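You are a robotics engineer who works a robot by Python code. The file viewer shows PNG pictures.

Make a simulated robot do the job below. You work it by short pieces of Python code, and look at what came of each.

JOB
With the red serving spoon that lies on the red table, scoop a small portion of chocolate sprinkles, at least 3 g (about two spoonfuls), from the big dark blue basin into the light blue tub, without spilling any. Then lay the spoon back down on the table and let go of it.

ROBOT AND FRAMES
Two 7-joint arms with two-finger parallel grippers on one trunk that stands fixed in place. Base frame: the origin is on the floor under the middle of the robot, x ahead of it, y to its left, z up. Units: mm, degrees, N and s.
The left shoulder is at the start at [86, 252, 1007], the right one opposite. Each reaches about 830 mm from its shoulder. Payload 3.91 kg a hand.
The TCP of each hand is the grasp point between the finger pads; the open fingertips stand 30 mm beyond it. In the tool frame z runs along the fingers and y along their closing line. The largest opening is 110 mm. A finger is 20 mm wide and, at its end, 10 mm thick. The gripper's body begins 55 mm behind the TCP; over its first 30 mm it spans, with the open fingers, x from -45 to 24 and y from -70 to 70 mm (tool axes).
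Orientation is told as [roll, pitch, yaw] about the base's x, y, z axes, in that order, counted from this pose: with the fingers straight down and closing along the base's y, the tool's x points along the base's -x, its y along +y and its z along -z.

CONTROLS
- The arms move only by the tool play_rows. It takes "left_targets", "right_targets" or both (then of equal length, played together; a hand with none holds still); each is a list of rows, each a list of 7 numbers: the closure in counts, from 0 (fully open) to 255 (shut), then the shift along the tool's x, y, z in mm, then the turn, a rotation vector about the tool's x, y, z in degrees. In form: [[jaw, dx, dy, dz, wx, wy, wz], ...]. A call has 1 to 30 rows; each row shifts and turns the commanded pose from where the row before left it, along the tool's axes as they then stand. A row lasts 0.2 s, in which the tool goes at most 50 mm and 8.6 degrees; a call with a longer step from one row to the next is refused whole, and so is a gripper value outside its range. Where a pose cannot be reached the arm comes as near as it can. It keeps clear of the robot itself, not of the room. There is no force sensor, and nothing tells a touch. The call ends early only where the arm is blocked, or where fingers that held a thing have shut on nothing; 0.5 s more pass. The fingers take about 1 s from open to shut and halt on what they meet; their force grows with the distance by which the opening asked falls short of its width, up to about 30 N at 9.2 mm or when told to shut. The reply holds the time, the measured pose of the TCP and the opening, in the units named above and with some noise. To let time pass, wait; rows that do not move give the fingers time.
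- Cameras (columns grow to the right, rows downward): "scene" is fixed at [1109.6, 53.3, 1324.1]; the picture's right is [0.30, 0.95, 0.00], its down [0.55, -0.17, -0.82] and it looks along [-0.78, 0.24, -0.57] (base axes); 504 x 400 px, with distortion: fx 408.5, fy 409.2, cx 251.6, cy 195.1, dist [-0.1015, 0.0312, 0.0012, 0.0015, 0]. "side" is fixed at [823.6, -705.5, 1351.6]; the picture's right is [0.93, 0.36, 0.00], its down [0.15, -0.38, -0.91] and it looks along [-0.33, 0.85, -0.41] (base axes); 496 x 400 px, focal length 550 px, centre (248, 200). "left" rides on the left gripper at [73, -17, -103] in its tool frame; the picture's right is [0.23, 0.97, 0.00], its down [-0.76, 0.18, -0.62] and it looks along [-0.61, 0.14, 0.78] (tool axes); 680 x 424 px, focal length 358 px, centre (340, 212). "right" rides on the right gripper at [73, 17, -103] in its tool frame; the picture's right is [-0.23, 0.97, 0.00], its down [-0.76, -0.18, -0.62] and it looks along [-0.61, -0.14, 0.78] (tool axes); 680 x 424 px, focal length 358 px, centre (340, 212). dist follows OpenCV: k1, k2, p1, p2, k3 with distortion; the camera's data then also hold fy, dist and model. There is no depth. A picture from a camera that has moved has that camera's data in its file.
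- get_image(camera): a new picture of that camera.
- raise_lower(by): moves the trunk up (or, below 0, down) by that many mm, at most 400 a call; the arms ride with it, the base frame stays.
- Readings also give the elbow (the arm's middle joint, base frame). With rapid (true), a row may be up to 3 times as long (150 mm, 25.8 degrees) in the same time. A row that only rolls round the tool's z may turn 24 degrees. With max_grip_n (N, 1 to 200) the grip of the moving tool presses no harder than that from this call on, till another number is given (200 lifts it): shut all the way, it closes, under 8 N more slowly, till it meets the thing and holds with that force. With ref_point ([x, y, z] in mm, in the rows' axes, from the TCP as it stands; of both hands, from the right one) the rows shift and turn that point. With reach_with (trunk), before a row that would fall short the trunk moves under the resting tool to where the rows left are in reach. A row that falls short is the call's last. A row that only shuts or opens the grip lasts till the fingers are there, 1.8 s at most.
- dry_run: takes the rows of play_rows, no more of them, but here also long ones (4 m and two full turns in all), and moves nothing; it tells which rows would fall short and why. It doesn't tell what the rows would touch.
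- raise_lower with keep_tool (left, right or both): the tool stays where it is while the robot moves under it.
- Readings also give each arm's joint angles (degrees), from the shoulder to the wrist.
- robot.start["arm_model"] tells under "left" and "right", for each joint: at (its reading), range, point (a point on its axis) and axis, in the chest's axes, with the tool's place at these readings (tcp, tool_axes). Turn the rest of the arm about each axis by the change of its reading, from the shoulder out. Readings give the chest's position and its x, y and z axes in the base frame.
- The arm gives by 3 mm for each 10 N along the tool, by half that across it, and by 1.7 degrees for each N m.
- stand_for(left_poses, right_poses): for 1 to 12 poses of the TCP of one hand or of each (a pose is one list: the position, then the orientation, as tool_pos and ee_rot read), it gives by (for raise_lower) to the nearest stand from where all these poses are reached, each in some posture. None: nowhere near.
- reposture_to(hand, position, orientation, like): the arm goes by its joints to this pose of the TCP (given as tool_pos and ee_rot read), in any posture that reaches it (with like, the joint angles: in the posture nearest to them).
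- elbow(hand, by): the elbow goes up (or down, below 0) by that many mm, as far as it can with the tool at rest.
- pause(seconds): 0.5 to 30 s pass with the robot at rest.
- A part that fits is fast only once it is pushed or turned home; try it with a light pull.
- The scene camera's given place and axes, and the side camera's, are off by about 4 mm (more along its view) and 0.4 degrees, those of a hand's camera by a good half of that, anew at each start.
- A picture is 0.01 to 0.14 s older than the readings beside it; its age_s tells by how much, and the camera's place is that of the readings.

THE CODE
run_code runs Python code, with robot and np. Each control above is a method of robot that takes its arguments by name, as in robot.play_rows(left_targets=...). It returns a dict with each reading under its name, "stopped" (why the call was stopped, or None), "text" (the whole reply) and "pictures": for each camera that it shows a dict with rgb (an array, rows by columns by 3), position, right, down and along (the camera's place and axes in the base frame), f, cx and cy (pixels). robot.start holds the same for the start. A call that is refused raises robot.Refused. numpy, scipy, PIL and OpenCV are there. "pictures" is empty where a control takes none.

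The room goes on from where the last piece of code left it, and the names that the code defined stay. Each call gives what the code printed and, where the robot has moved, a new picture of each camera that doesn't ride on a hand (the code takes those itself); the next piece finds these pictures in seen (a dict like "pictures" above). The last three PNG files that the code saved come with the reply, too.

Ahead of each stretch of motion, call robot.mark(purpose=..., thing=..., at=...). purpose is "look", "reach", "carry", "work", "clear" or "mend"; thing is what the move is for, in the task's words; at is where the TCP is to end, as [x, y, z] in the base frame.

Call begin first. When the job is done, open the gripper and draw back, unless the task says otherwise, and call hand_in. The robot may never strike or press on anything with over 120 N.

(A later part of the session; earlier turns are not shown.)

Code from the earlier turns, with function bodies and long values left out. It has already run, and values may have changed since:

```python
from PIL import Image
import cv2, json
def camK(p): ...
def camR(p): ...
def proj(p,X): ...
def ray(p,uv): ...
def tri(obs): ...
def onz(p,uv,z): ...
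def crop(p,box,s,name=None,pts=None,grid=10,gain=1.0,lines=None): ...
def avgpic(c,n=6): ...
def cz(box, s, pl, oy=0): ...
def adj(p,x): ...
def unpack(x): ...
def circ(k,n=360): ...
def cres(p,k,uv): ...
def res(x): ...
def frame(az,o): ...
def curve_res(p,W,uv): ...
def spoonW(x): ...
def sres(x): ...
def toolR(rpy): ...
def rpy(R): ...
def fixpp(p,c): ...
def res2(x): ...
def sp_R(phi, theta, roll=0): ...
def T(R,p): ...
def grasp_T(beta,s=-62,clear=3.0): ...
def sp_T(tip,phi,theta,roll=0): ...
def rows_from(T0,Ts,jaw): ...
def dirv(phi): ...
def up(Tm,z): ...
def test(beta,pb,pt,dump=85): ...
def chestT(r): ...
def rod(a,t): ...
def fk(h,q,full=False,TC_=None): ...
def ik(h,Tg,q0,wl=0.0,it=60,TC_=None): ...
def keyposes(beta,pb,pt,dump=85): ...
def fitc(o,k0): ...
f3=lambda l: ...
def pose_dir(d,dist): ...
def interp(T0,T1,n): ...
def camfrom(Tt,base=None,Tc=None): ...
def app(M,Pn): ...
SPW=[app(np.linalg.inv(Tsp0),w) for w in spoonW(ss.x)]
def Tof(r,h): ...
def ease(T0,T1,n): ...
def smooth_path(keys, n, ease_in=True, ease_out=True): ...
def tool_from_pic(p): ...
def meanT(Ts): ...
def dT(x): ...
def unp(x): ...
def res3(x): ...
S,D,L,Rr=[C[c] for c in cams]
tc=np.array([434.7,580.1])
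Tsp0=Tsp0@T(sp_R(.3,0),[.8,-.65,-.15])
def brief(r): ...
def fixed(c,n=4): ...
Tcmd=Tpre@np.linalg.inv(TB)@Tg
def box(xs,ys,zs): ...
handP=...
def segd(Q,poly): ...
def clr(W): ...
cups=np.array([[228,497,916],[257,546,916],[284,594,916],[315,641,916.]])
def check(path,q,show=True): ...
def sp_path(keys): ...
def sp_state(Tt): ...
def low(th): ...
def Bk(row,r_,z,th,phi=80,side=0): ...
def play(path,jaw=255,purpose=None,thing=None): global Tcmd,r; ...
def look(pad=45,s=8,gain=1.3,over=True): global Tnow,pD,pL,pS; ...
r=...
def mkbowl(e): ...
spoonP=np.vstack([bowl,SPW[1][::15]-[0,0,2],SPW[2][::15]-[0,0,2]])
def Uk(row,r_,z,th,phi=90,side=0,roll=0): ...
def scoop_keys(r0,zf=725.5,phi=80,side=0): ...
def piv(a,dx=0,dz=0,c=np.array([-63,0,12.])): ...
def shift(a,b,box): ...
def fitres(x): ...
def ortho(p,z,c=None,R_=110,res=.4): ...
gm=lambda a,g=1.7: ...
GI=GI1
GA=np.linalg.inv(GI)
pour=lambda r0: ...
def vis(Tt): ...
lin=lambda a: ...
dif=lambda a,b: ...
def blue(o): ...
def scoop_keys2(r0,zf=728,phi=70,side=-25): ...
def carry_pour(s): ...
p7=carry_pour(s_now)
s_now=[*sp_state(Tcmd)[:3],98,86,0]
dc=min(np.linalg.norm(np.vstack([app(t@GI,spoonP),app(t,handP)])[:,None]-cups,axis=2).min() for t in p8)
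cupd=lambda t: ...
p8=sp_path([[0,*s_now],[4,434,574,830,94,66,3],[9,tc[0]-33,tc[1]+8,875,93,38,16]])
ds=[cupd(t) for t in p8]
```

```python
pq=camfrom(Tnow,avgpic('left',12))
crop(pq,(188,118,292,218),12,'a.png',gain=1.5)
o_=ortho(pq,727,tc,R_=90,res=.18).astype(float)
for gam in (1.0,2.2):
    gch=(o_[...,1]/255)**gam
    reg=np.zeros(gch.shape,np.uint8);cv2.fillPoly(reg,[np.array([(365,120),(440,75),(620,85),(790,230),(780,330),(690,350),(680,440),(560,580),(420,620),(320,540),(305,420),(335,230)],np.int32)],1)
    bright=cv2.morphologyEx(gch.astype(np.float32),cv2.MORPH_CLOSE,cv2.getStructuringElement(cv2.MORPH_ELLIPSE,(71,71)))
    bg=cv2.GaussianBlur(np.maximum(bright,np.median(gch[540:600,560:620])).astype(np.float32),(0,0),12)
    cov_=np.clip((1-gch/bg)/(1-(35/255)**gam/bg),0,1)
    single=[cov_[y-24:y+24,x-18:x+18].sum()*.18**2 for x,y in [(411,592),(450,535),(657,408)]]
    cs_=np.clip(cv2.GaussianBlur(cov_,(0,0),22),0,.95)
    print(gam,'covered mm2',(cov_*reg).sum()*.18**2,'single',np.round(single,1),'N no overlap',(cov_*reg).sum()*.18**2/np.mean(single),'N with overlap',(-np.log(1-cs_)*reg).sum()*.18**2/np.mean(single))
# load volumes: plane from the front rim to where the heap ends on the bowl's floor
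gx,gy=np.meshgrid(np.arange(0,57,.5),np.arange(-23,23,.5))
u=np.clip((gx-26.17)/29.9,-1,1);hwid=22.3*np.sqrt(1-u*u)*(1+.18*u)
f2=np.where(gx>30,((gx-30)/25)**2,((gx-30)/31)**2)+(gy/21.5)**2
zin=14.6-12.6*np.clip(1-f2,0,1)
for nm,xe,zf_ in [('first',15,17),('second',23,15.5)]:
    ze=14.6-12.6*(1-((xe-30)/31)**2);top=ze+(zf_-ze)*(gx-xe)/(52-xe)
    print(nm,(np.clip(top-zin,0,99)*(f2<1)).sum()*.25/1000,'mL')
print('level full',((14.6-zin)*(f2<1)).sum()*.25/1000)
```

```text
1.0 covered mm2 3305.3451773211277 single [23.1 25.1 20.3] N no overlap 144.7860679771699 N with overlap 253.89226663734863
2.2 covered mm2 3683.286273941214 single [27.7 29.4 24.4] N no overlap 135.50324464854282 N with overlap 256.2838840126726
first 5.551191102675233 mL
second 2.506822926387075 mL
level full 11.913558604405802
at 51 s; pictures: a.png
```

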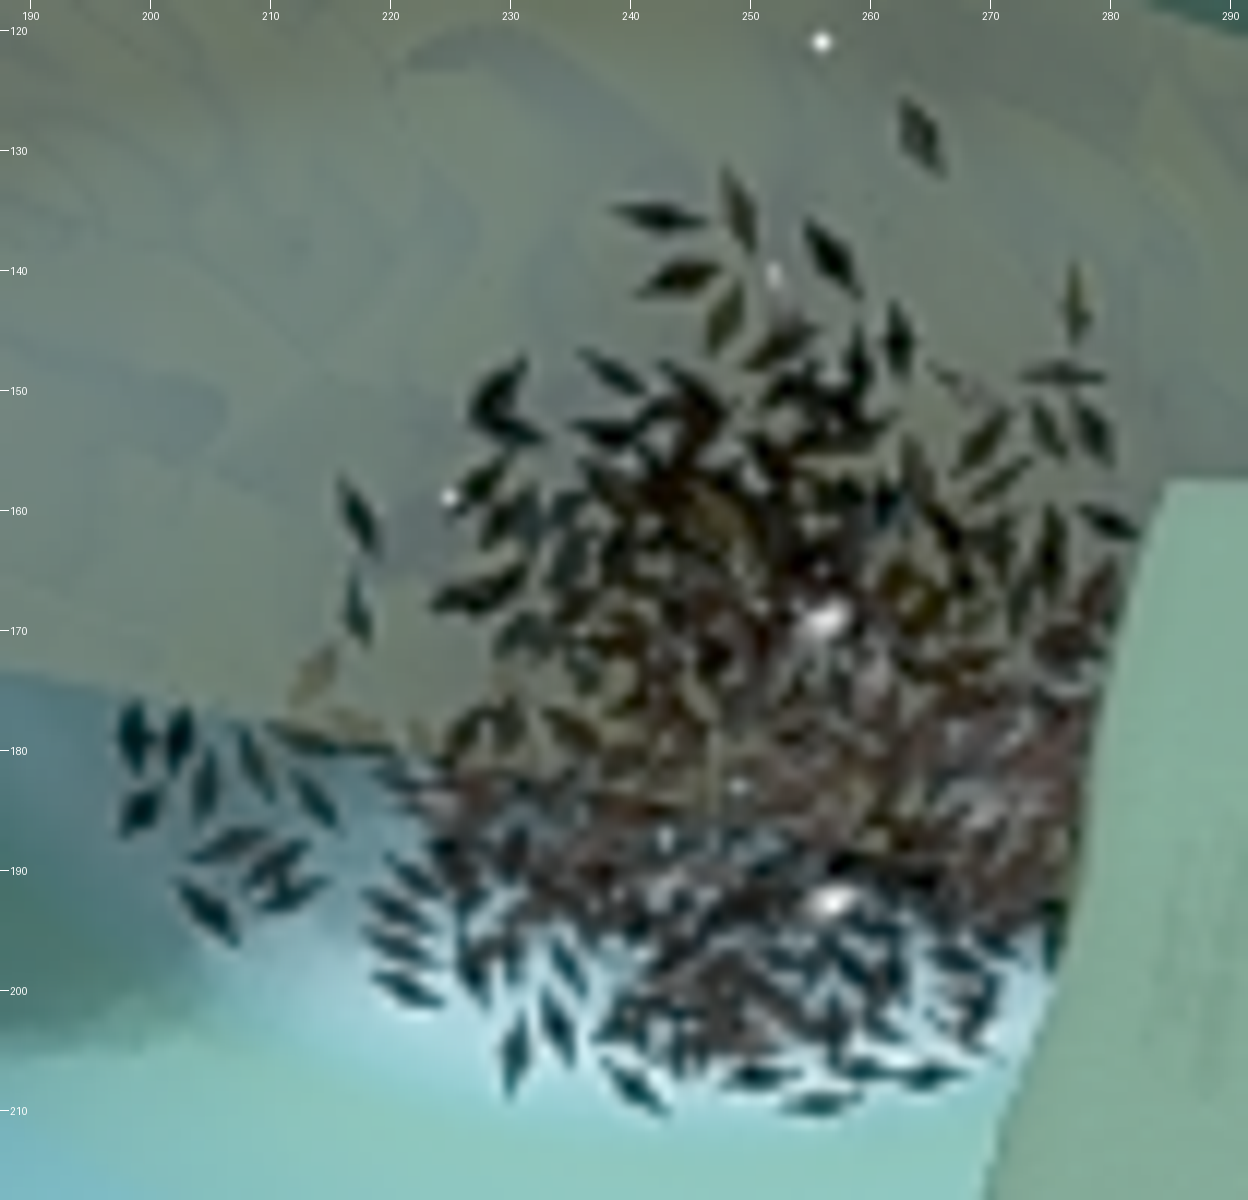

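```python
def scoop_keys3(r0,zf=728,phi=77,side=32):
    ks=[(0,-13,750,53),(2,-4,zf+4,51),(4,13,zf+.5+low(46),46),(7,39,zf+low(39),39),(10,62,zf+low(31),31),(13,76,zf+low(23),23),(16,85,753,15),(19,88,786,6),(23,86,832,0)]
    return [Bk(r0+a,b,c,d,phi,side) for a,b,c,d in ks]
p9=sp_path([[0,*sp_state(Tcmd)],[4,401,485,884,87,46,7],[7,398,385,868,81,52,1],[10,393,315,812,78,54,0]]+scoop_keys3(13))
q9=check(p9,r['left_joint angles']);print(len(p9),np.abs(rows_from(Tcmd,p9,255)).max(0),min(cupd(t) for t in p9))
print(robot.dry_run(left_targets=rows_from(Tcmd,p9[1::2]+carry_pour(sp_state(p9[-1]))[2::3],255))['text'])
```

```text
0 tip [402. 577. 876.] th 40 spoon [103.4  55.4 874.5] hand [ 96.  78. 930.] q [ 140.   81. -108.   95.  106. -103.  100.] 0.0 elb 1130.0 cups 221
1 tip [402. 551. 880.] th 42 spoon [ 84.   43.4 878. ] hand [ 96.  81. 936.] q [ 140.   82. -107.  100.  109. -101.  103.] 0.0 elb 1129.0 cups 222
2 tip [401. 518. 883.] th 44 spoon [ 61.8  30.7 881.5] hand [ 98.  93. 943.] q [ 141.   83. -106.  105.  111.  -98.  107.] 0.0 elb 1129.0 cups 224
3 tip [401. 485. 884.] th 46 spoon [ 45.6  28.3 883.3] hand [104. 111. 948.] q [ 141.   83. -105.  109.  113.  -95.  110.] 0.0 elb 1129.0 cups 225
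4 tip [400. 452. 882.] th 48 spoon [ 36.3  40.4 881.2] hand [109. 130. 949.] q [ 141.   83. -105.  113.  115.  -91.  113.] 0.0 elb 1129.0 cups 225
5 tip [399. 417. 876.] th 50 spoon [ 33.3  68.8 875.4] hand [115. 153. 946.] q [ 140.   83. -105.  117.  116.  -86.  116.] 0.0 elb 1129.0 cups 224
6 tip [398. 385. 868.] th 52 spoon [ 47.7  96.6 867.6] hand [119. 175. 940.] q [ 139.   81. -106.  121.  116.  -81.  119.] 0.0 elb 1131.0 cups 221
7 tip [396. 358. 854.] th 53 spoon [ 64.2 120.2 853.7] hand [115. 178. 927.] q [ 138.   79. -107.  123.  115.  -77.  121.] 0.0 elb 1132.0 cups 216
8 tip [395. 333. 833.] th 54 spoon [ 73.1 143.8 833. ] hand [100. 178. 907.] q [ 135.   77. -108.  125.  113.  -72.  123.] 0.0 elb 1131.0 cups 209
9 tip [393. 315. 812.] th 54 spoon [ 72.4 163.9 811.6] hand [ 79. 179. 886.] q [ 133.   74. -110.  126.  110.  -67.  124.] 0.0 elb 1129.0 cups 202
10 tip [392. 301. 790.] th 54 spoon [ 65.8 181.9 789.5] hand [ 58. 181. 864.] q [ 130.   72. -111.  127.  107.  -63.  126.] 0.0 elb 1125.0 cups 194
11 tip [391. 291. 767.] th 53 spoon [ 44.5 199.3 766.7] hand [ 42. 182. 841.] q [ 128.   70. -113.  127.  104.  -60.  127.] 0.0 elb 1121.0 cups 186
12 tip [390. 286. 750.] th 53 spoon [ 27.9 210.1 749.6] hand [ 33. 180. 823.] q [ 126.   68. -114.  127.  101.  -57.  128.] 0.0 elb 1116.0 cups 180
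13 tip [391. 289. 739.] th 52 spoon [ 19.6 212.5 738.1] hand [ 29. 175. 811.] q [ 125.   67. -115.  126.   99.  -56.  129.] 0.0 elb 1113.0 cups 175
14 tip [392. 295. 732.] th 51 spoon [ 16.2 208.2 731.6] hand [ 30. 171. 803.] q [ 124.   67. -116.  126.   97.  -56.  129.] 0.0 elb 1112.0 cups 173
15 tip [394. 303. 730.] th 49 spoon [ 14.4 200.9 729.5] hand [ 31. 170. 799.] q [ 124.   66. -117.  126.   95.  -57.  131.] 0.0 elb 1112.0 cups 174
16 tip [396. 311. 729.] th 46 spoon [ 13.3 192.1 728.5] hand [ 34. 169. 795.] q [ 125.   66. -117.  126.   92.  -58.  133.] 0.0 elb 1113.0 cups 175
17 tip [398. 320. 729.] th 44 spoon [ 15.8 183.5 728.3] hand [ 37. 167. 792.] q [ 125.   65. -118.  126.   90.  -59.  135.] 0.0 elb 1114.0 cups 176
18 tip [400. 329. 729.] th 41 spoon [ 18.8 174.8 728.2] hand [ 40. 164. 790.] q [ 126.   65. -118.  126.   88.  -61.  136.] 0.0 elb 1115.0 cups 177
19 tip [402. 337. 730.] th 39 spoon [ 21.4 166.5 728. ] hand [ 43. 162. 787.] q [ 126.   64. -119.  127.   86.  -62.  138.] 0.0 elb 1116.0 cups 178
20 tip [404. 345. 730.] th 36 spoon [ 20.9 158.3 727.9] hand [ 43. 160. 784.] q [ 126.   63. -120.  127.   84.  -63.  140.] 0.0 elb 1117.0 cups 180
21 tip [405. 353. 731.] th 34 spoon [ 21.6 150.4 727.9] hand [ 41. 158. 781.] q [ 126.   63. -120.  127.   81.  -65.  142.] 0.0 elb 1117.0 cups 181
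22 tip [407. 359. 731.] th 31 spoon [ 21.5 143.6 728. ] hand [ 39. 158. 778.] q [ 126.   61. -121.  127.   79.  -66.  144.] 0.0 elb 1118.0 cups 183
23 tip [408. 364. 732.] th 28 spoon [ 19.  138.2 727.8] hand [ 36. 158. 775.] q [ 126.   60. -122.  127.   77.  -68.  146.] 0.0 elb 1118.0 cups 185
24 tip [409. 369. 733.] th 26 spoon [ 15.9 133.5 727.8] hand [ 34. 159. 771.] q [ 126.   59. -122.  127.   75.  -69.  149.] 0.0 elb 1118.0 cups 187
25 tip [410. 373. 734.] th 23 spoon [ 13.4 129.4 728. ] hand [ 32. 161. 767.] q [ 125.   57. -123.  128.   73.  -71.  151.] 0.0 elb 1117.0 cups 190
26 tip [411. 376. 738.] th 20 spoon [ 12.4 125.1 730.9] hand [ 31. 164. 766.] q [ 126.   55. -123.  128.   71.  -73.  153.] 0.0 elb 1118.0 cups 193
27 tip [412. 379. 745.] th 18 spoon [ 12.6 120.7 737. ] hand [ 30. 167. 768.] q [ 126.   54. -124.  128.   70.  -75.  155.] 0.0 elb 1120.0 cups 197
28 tip [412. 382. 753.] th 15 spoon [ 13.6 117.  744.2] hand [ 28. 171. 771.] q [ 126.   52. -124.  129.   70.  -78.  157.] 0.0 elb 1122.0 cups 203
29 tip [412. 383. 763.] th 12 spoon [ 15.8 113.8 752.6] hand [ 24. 177. 775.] q [ 127.   50. -124.  129.   69.  -81.  160.] 0.0 elb 1125.0 cups 210
30 tip [413. 384. 774.] th 9 spoon [ 18.9 110.5 762.9] hand [ 23. 184. 780.] q [ 127.   48. -124.  129.   69.  -84.  162.] 0.0 elb 1128.0 cups 218
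31 tip [413. 385. 786.] th 6 spoon [ 20.2 104.  773.6] hand [ 23. 185. 787.] q [ 128.   46. -124.  130.   69.  -86.  164.] 0.0 elb 1132.0 cups 225
32 tip [413. 384. 800.] th 4 spoon [ 22.4  98.1 786.1] hand [ 28. 183. 796.] q [ 129.   45. -124.  130.   70.  -89.  165.] 0.0 elb 1137.0 cups 231
33 tip [413. 384. 815.] th 2 spoon [ 25.2  93.8 800.3] hand [ 36. 182. 808.] q [ 130.   44. -124.  131.   72.  -91.  166.] 0.0 elb 1143.0 cups 237
34 tip [412. 383. 827.] th 1 spoon [ 27.6  92.1 812. ] hand [ 42. 182. 817.] q [ 131.   43. -123.  132.   73.  -93.  167.] 0.0 elb 1149.0 cups 243
35 tip [412. 383. 832.] th 0 spoon [ 28.6  91.9 816.8] hand [ 45. 182. 821.] q [ 131.   43. -123.  132.   73.  -93.  167.] 0.0 elb 1151.0 cups 245
36 [255.          30.25852743   1.7467894   27.88890054   2.34757323   3.25421441   1.0902882 ] 101.99957088469718
every row is in reach
at 51 s; pictures: scene, side
```

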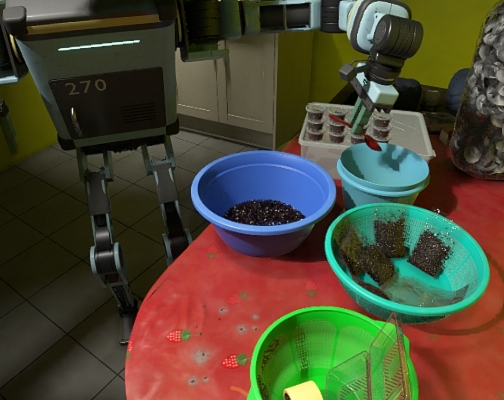

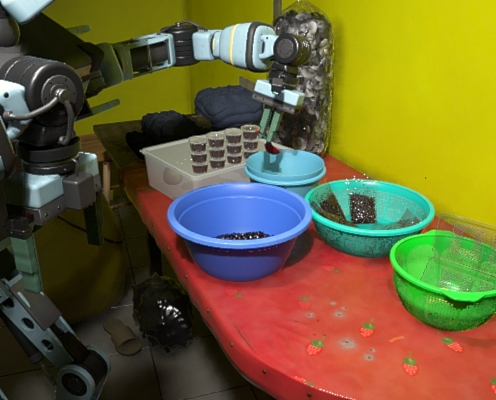

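```python
k3=scoop_keys3(0,phi=76)
p9a=sp_path([[0,*sp_state(Tcmd)],[4,401,485,884,87,46,7],[7,398,385,868,81,52,1],[10,393,315,812,77,54,0],[14,*k3[0][1:]]])
p9b=sp_path(k3)
if play(p9a,purpose='carry',thing='red serving spoon back to the big dark blue basin'):
    play(p9b,purpose='work',thing='scoop a third spoonful of chocolate sprinkles from the big dark blue basin')
look(pad=30,s=12,over=True)
crop(pL,(280,180,400,290),8,'c.png',gain=1.6,lines=[proj(pL,app(Tnow@GI,SPW[0]))])
```

```text
{'stopped': None, 'time_s': 54.8, 'left_tool_pos': [375.8, 234.5, 854.4], 'left_ee_rot': [0.3, 24.7, 76.6], 'left_opening': 12.1, 'left_joint angles': [126.3, 67.3, -115.4, 126.3, 101.6, -57.0, 127.4], 'left_elbow': [222.5, 551.3, 1120.8], "left joints allow a turn about the tool's z of": [300.0, -40.0], 'chest position': [52.0, 1.5, 1121.6]}
cmd [376.8 235.8 854.8] [ 0.1 24.6 76.4]
{'stopped': None, 'time_s': 59.9, 'left_tool_pos': [385.9, 270.0, 854.6], 'left_ee_rot': [-0.2, -28.4, 76.6], 'left_opening': 12.1, 'left_joint angles': [125.9, 44.9, -117.0, 131.9, 71.0, -97.8, 165.1], 'left_elbow': [320.5, 467.6, 1130.1], "left joints allow a turn about the tool's z of": [340.0, -10.0], 'chest position': [52.0, 1.5, 1121.8]}
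cmd [385.6 270.9 853. ] [ -0.2 -28.4  76.4]
spoon [414.  381.9 833.8  76.2  -0.1  -0.1]
at 60 s; pictures: scene, side, a.png, b.png, c.png
```

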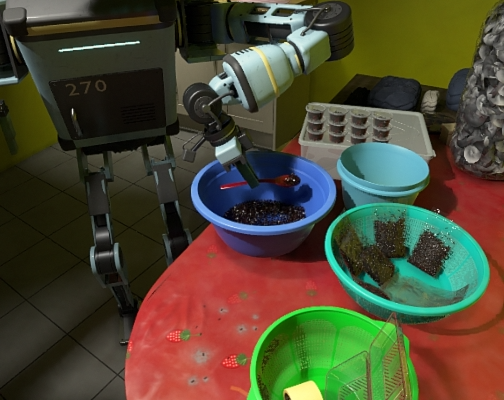

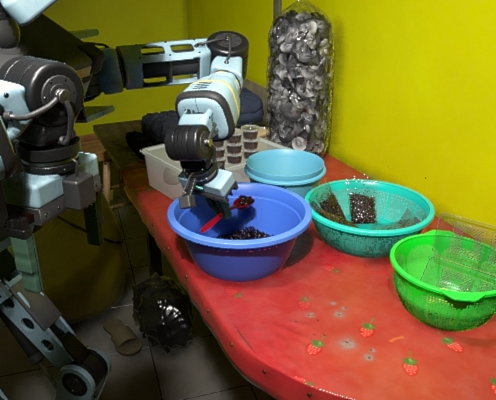

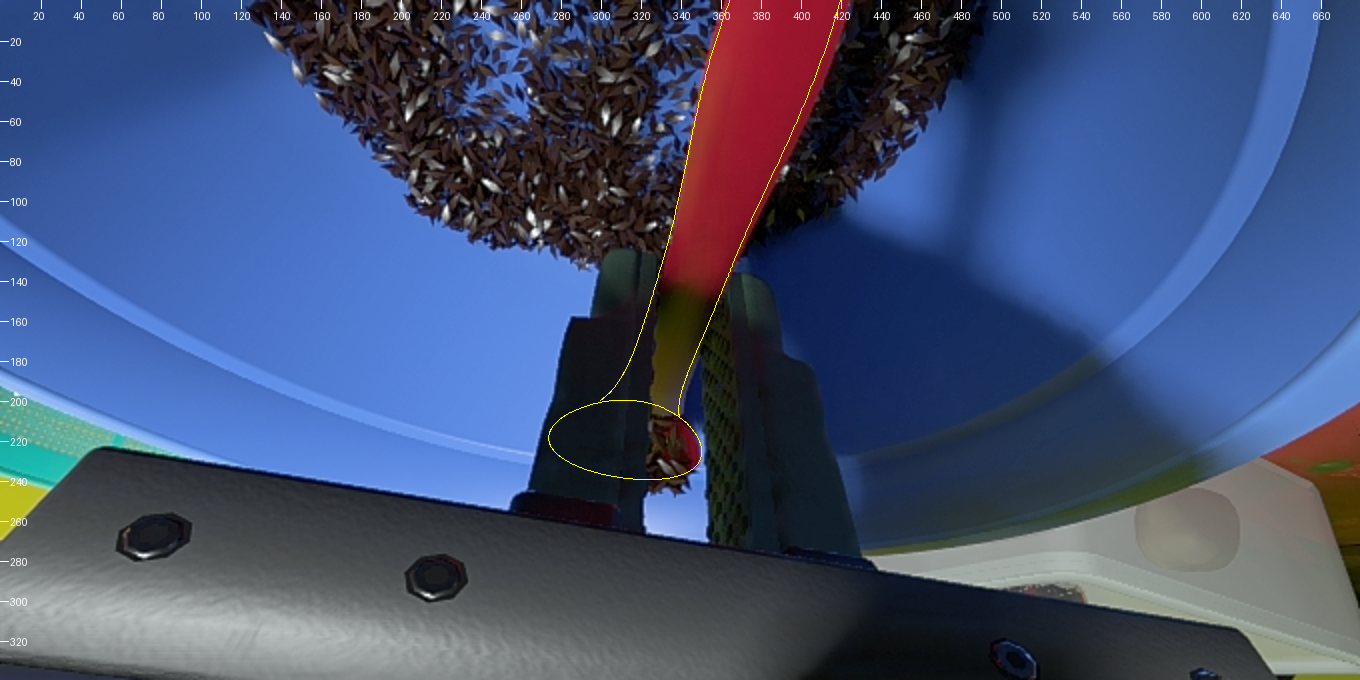

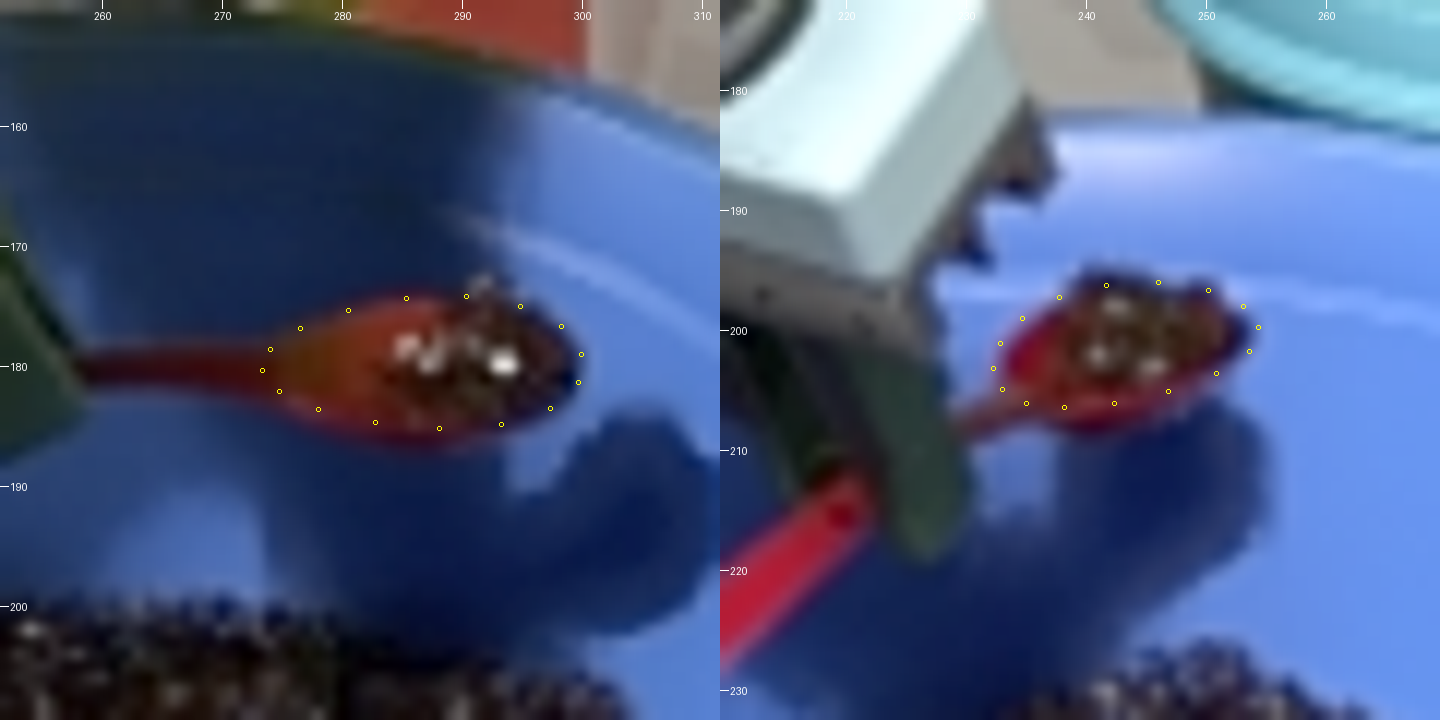

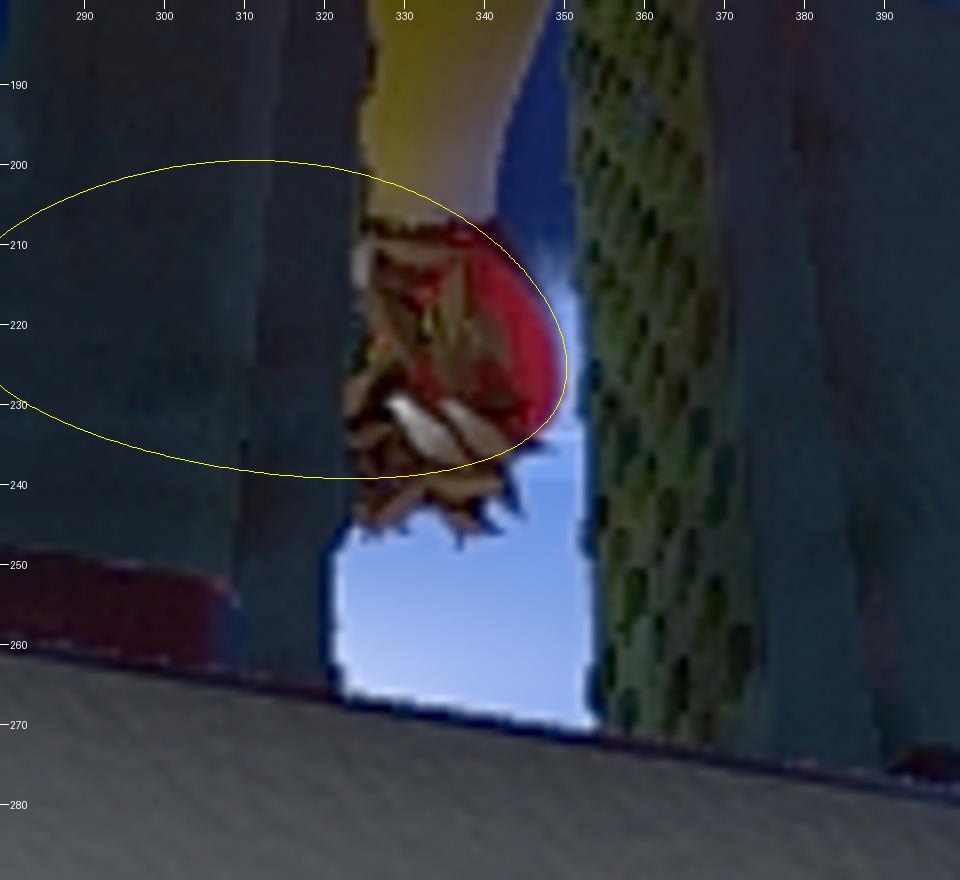

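```python
pour=lambda r0:[Uk(r0+3,42,862,12,95,-4),Uk(r0+6,36,822,31,96,-7),Uk(r0+10,8,796,57,97,-9),Uk(r0+15,-18,792,86,98,-9)]
p10=carry_pour(sp_state(Tcmd))
print(check(p10,r['left_joint angles'],False).round(),np.min([clr(app(t@GI,spoonP)) for t in p10],0),np.min([clr(app(t,handP)) for t in p10],0),min(cupd(t) for t in p10))
play(p10,purpose='work',thing='pour the third spoonful of chocolate sprinkles into the light blue tub')
look(over=False)
```

```text
[ 120.   76. -115.   50.  159.  -97.   64.] [ 27.46221493  25.12843345 791.905188  ] [ 35.0395112   24.01635344 826.06030312] 56.82422651922852
{'stopped': None, 'time_s': 66.4, 'left_tool_pos': [442.6, 575.8, 908.9], 'left_ee_rot': [0.3, 57.7, 98.6], 'left_opening': 12.1, 'left_joint angles': [116.4, 75.9, -111.2, 49.5, 158.2, -96.6, 63.9], 'left_elbow': [176.4, 569.3, 1098.3], "left joints allow a turn about the tool's z of": [240.0, -110.0], 'chest position': [51.6, 0.6, 1123.2]}
cmd [443.9 576.3 908.6] [ 0.5 57.6 98.6]
spoon [445.3 563.1 792.9  97.5  86.1  -0.8]
at 66 s; pictures: scene, side, a.png, b.png
```

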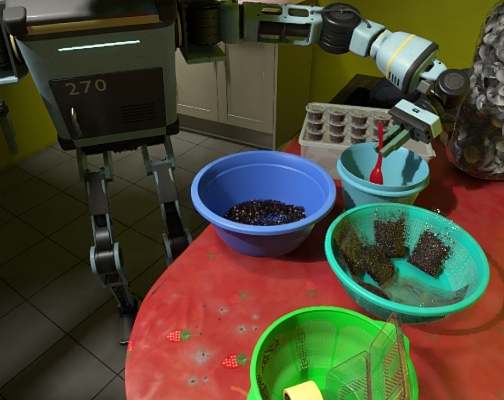

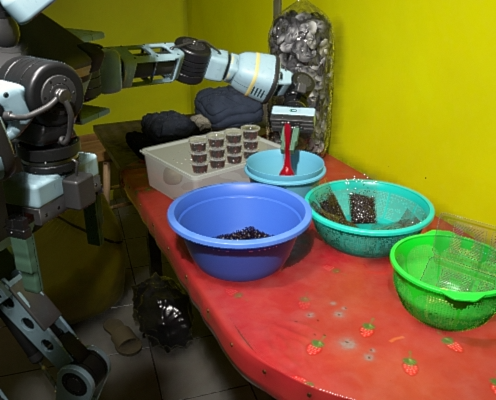

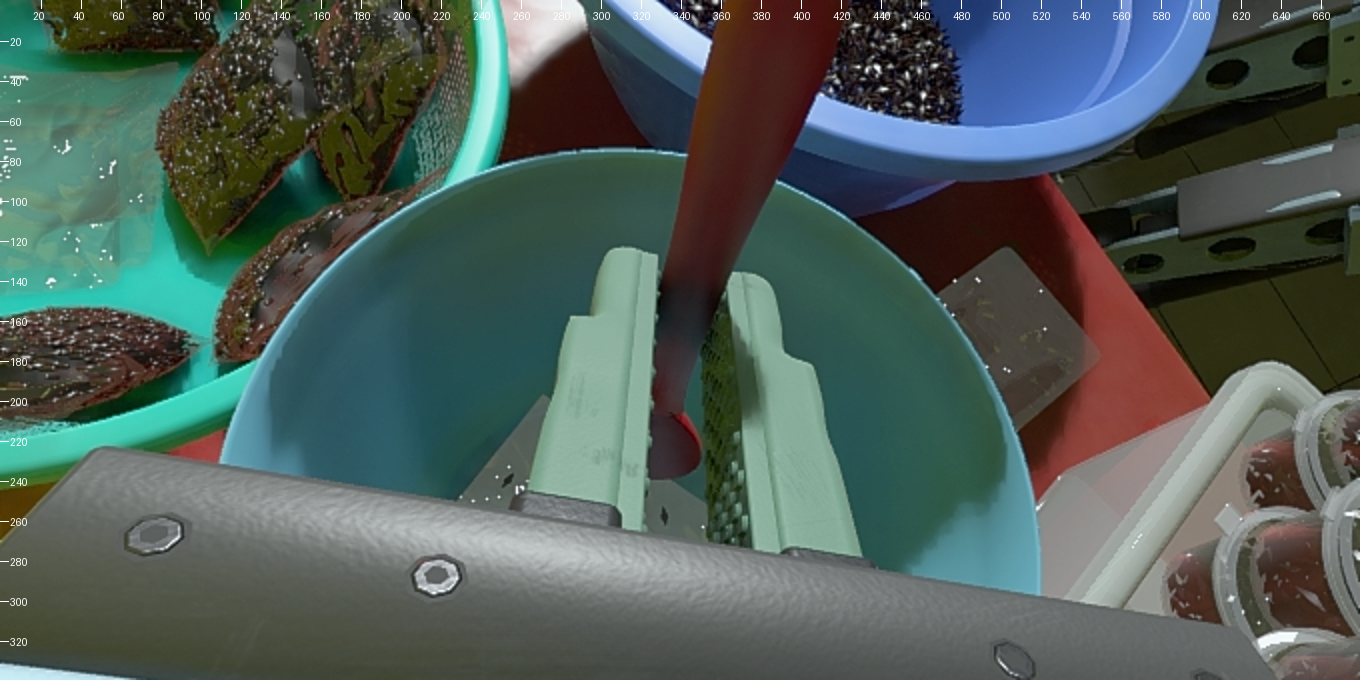

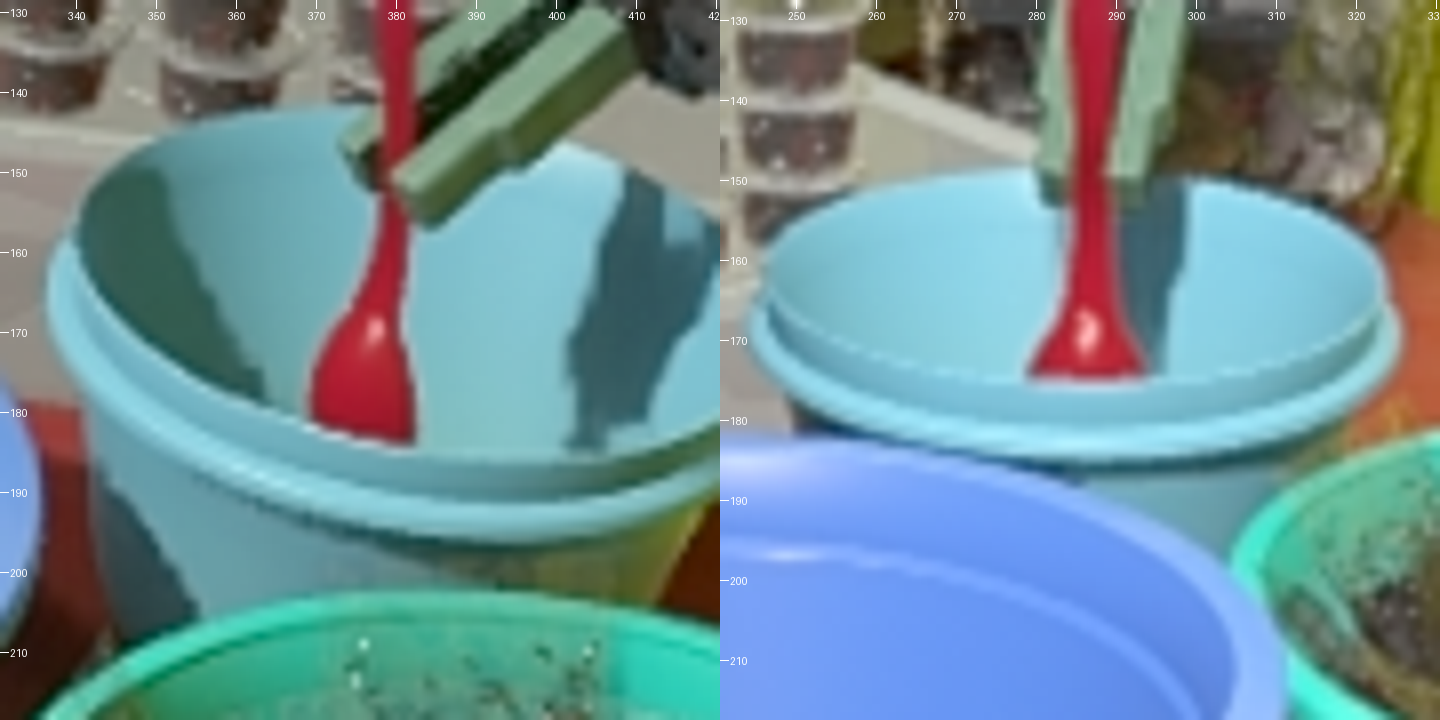

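```python
s_now=[*sp_state(Tcmd)[:3],98,86,0]
p11=sp_path([[0,*s_now],[8,452,572,882,86,48,0]])
Tsp_end=Tsp0@T(np.eye(3),[16,0,0]);Tend=Tsp_end@GA
print(Tend[:3,3],rpy(Tend[:3,:3]),clr(app(Tend,handP)),clr(app(Tsp_end,spoonP)))
print(vis(p11[-1]),np.linalg.norm(np.array(rows_from(Tcmd,p11,255))[:,4:],axis=1).max())
robot.mark(purpose='carry',thing='red serving spoon back to the table',at=[float(v) for v in Tend[:3,3].round()])
play(p11)
look(over=False,gain=1.6);pL6=pL
Image.fromarray(gm(ortho(pL,720.2,[430,450],R_=130,res=.26),2.2)).save('c.png')
```

```text
[600.66133127  74.94195312 756.37258903] [ -0.18977228 -28.35217022  38.87848799] (np.float64(58.912923157000144), np.float64(367.85340106712755), np.float64(724.6863759528185)) (np.float64(152.34820563957783), np.float64(391.94655841669925), np.float64(720.15))
0.0558370577081424 7.315749137464088
{'stopped': None, 'time_s': 68.2, 'left_tool_pos': [446.3, 511.7, 981.2], 'left_ee_rot': [0.1, 20.1, 86.4], 'left_opening': 12.1, 'left_joint angles': [137.4, 81.7, -103.5, 87.7, 112.5, -94.2, 93.8], 'left_elbow': [144.3, 578.1, 1131.6], "left joints allow a turn about the tool's z of": [260.0, -80.0], 'chest position': [51.7, 0.6, 1123.2]}
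cmd [447.3 510.6 981.8] [ 0.1 19.6 86.4]
spoon [451.1 571.6 881.4  86.1  48.5   0. ]
at 68 s; pictures: scene, side, a.png, b.png, c.png
```

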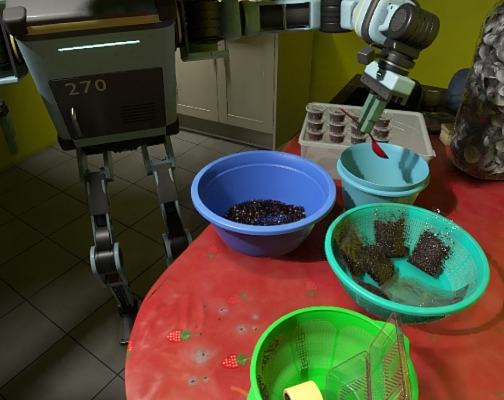

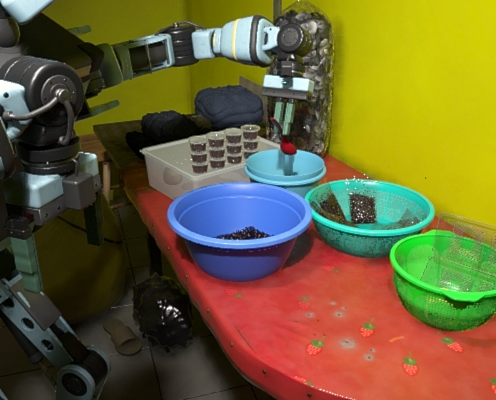

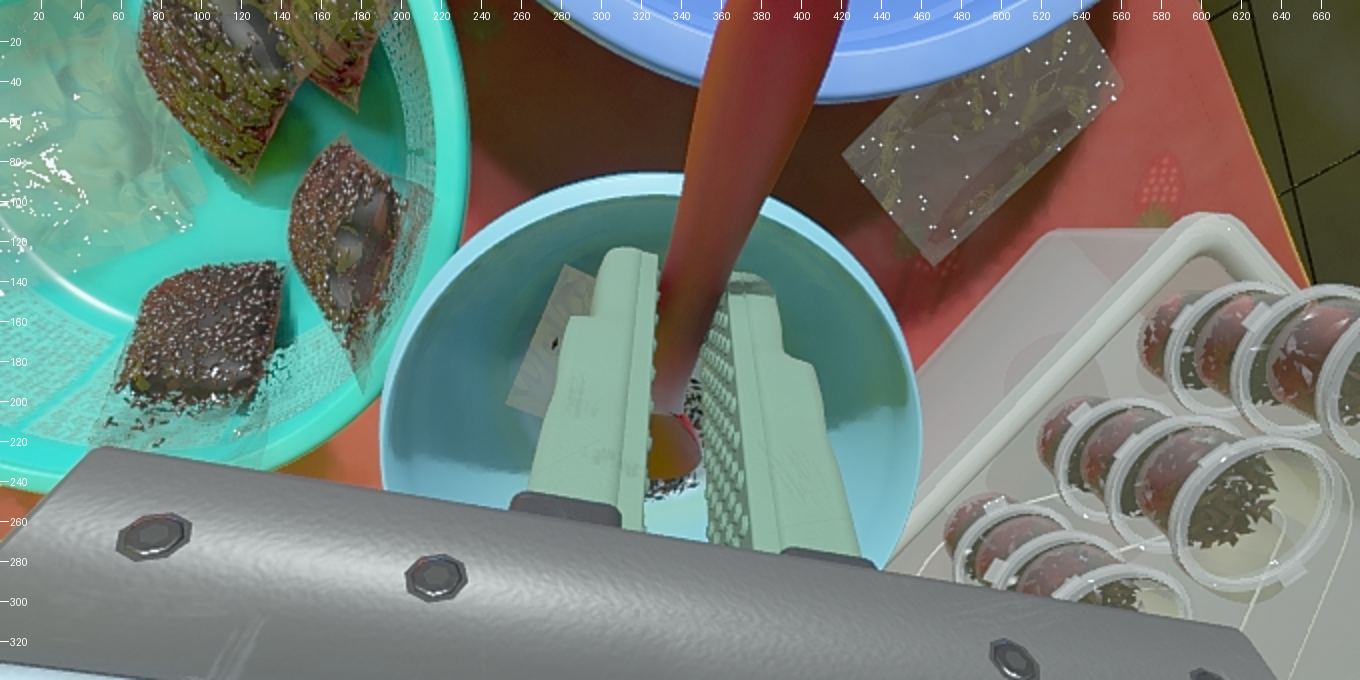

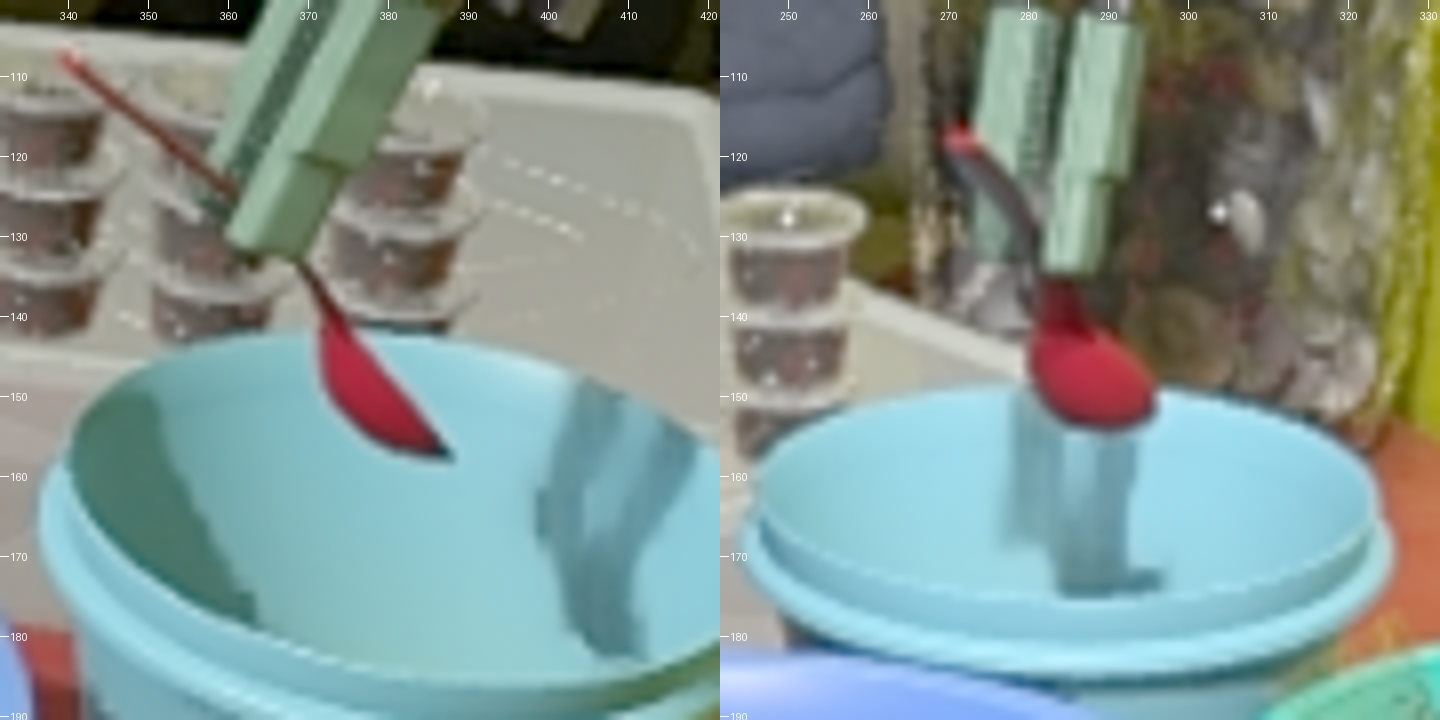

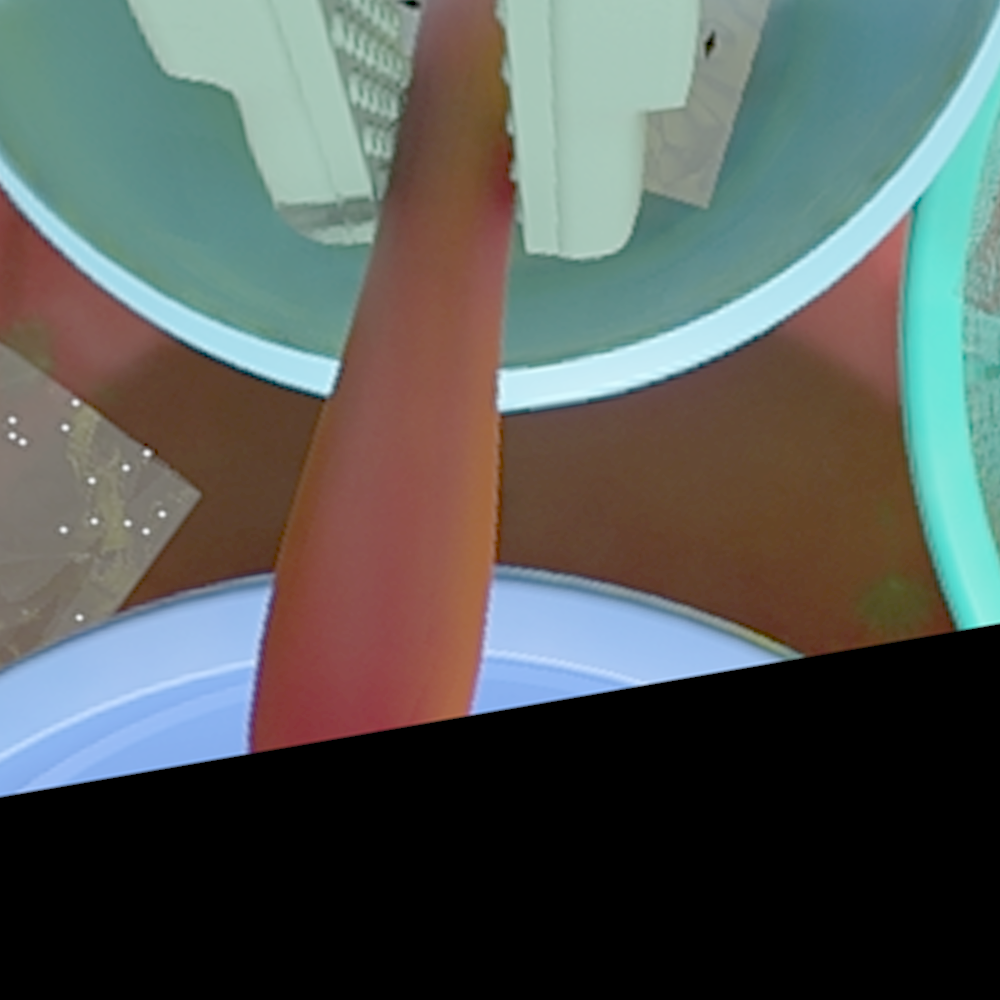

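```python
se=sp_state(up(Tend,.7));print(np.round(se,1))
p12=sp_path([[0,*sp_state(Tcmd)],[6,505,405,892,72,36,0],[12,605,232,880,52,17,0],[17,680,154,800,40,4,0],[20,se[0],se[1],se[2]+14,*se[3:]],[24,*se]])
q12=check(p12,r['left_joint angles'],False)
cs=np.min([clr(app(t@GI,spoonP)) for t in p12],0);ch=np.min([clr(app(t,handP)) for t in p12],0);print(q12.round(),fk('left',q12,True)[1][3].round(),cs,ch,np.linalg.norm(np.array(rows_from(Tcmd,p12,255))[:,1:4],axis=1).max())
if min(cs[:2])>20 and min(ch[:2])>20:
    play(p12,purpose='carry',thing='red serving spoon back to the table')
    look(pad=60,s=6,over=False)
```

```text
[691.2 146.4 736.1  38.5   0.    0. ]
[ 116.    5. -120.   74.   67.  -71.  119.] [ 402.  255. 1076.] [ 31.9058801   32.94078559 720.85      ] [ 52.98369651  95.25913172 725.38637595] 40.251480984084004
{'stopped': None, 'time_s': 73.3, 'left_tool_pos': [601.6, 74.5, 757.4], 'left_ee_rot': [-0.2, -28.2, 38.8], 'left_opening': 12.1, 'left_joint angles': [116.4, 4.3, -122.0, 73.2, 68.5, -69.5, 119.1], 'left_elbow': [402.4, 250.1, 1081.2], "left joints allow a turn about the tool's z of": [290.0, -110.0], 'chest position': [49.8, -0.1, 1120.3]}
cmd [600.7  74.9 757.1] [ -0.2 -28.4  38.9]
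spoon [692.2 145.8 735.3  38.4   0.2  -0.1]
at 73 s; pictures: scene, side, a.png, b.png
```

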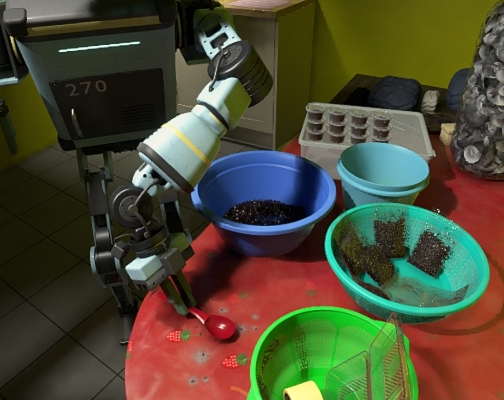

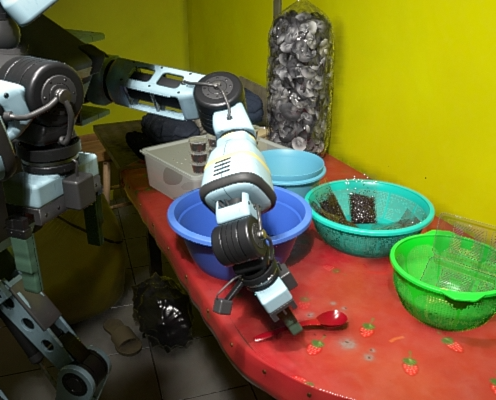

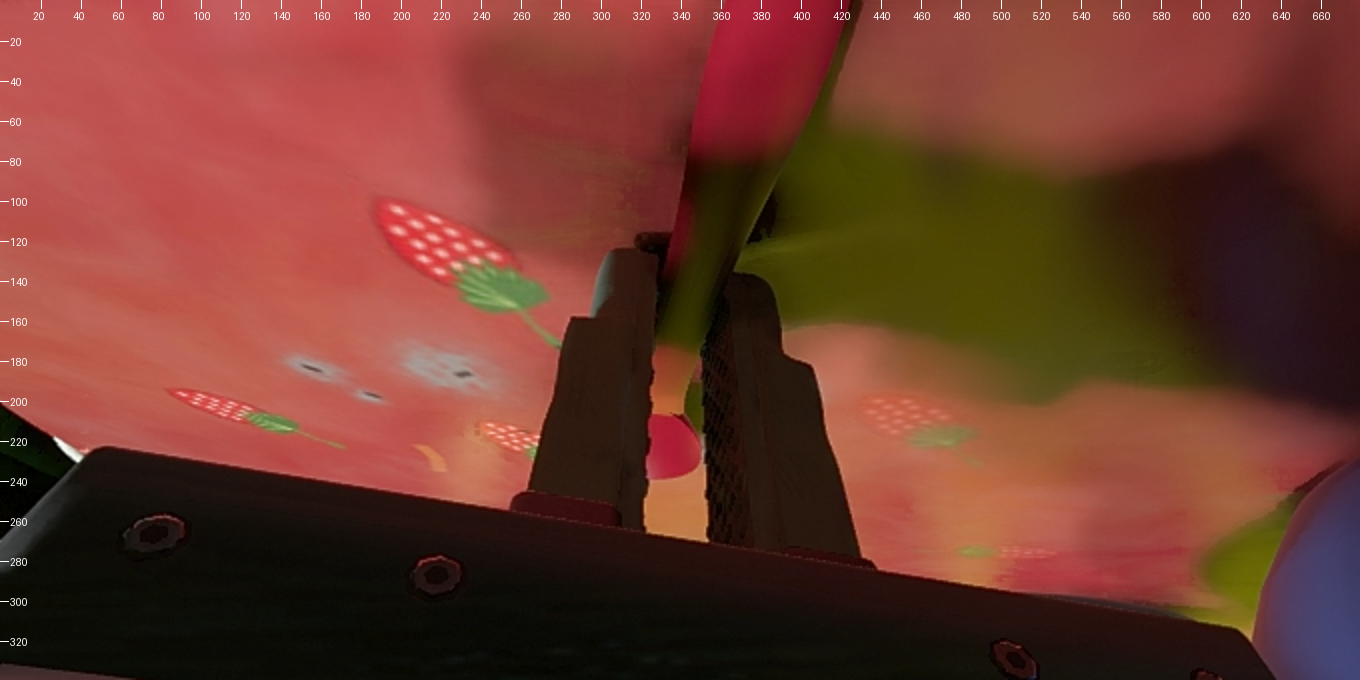

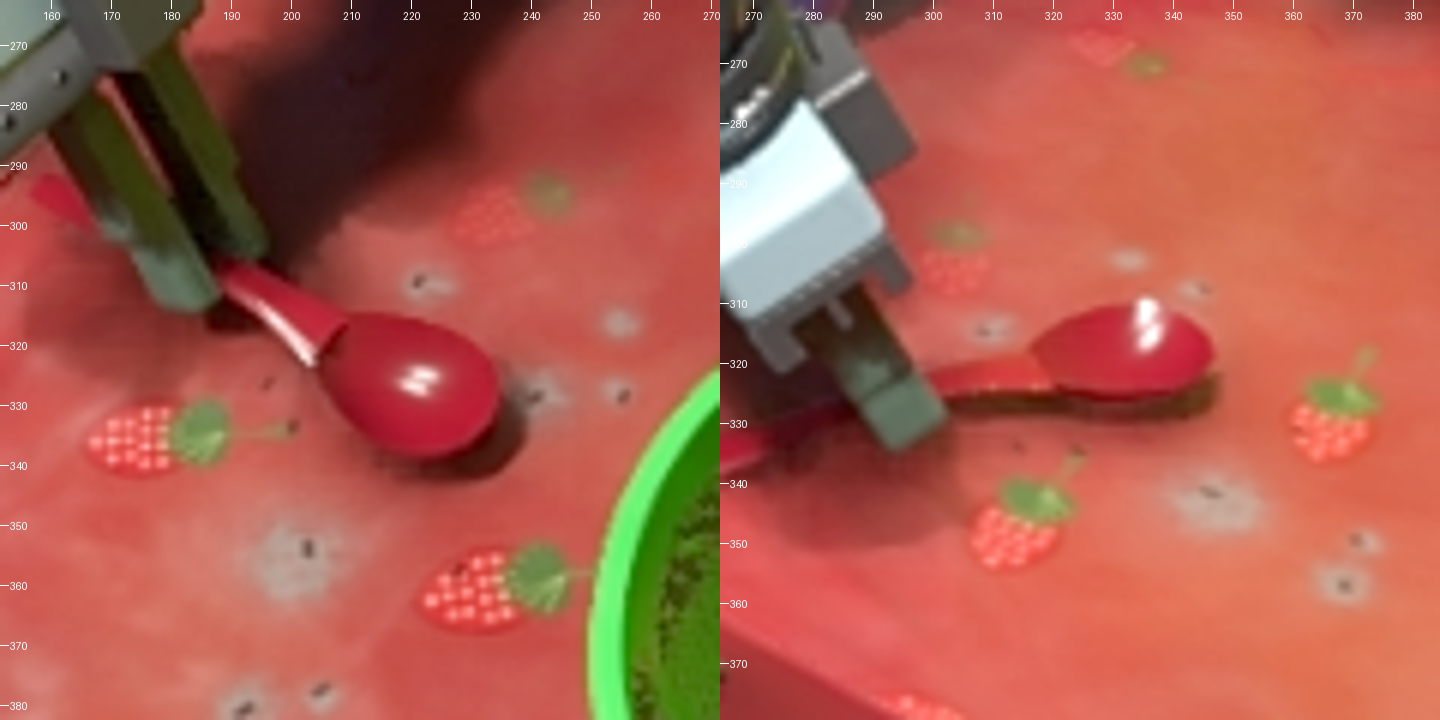

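```python
Tout=T(toolR([0,-20,38.9]),[570,65,920])
path=[Tcmd]+ease(Tcmd,Tout,8)
play(path,jaw=[165,140,105,70,35,0,0,0,0],purpose='clear',thing='red serving spoon')
pS,pD=fixed('scene',6),fixed('side',6)
Image.fromarray(np.hstack([crop(S,(130,90,504,400),2,grid=0),crop(pS,(130,90,504,400),2,grid=0)])).save('a.png')
Image.fromarray(np.hstack([crop(D,(130,90,496,400),2,grid=0),crop(pD,(130,90,496,400),2,grid=0)])).save('b.png')
pL=avgpic('left',4);crop(pL,(0,0,680,340),2,'c.png',grid=0,gain=1.3)
print('basin',shift(S,pS,(240,226,290,238)),'tub',shift(S,pS,(415,150,435,185)),'cups',shift(S,pS,(325,104,395,138)),'teal',shift(S,pS,(440,290,495,320)))
```

```text
{'stopped': None, 'time_s': 75.7, 'left_tool_pos': [571.5, 65.0, 921.2], 'left_ee_rot': [0.0, -20.0, 38.8], 'left_opening': 110.2, 'left_joint angles': [132.1, 12.1, -110.3, 86.9, 85.4, -81.1, 113.4], 'left_elbow': [394.4, 293.7, 1176.8], "left joints allow a turn about the tool's z of": [280.0, -60.0], 'chest position': [50.0, -0.3, 1122.0]}
cmd [570.  65. 920.] [  0.  -20.   38.9]
basin (0.98, array([4.69, 0.25], dtype=float32)) tub (1.0, array([-0.03, -0.03], dtype=float32)) cups (0.98, array([-0.03, -0.02], dtype=float32)) teal (1.0, array([0., 0.], dtype=float32))
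at 76 s; pictures: scene, side, a.png, b.png, c.png
```

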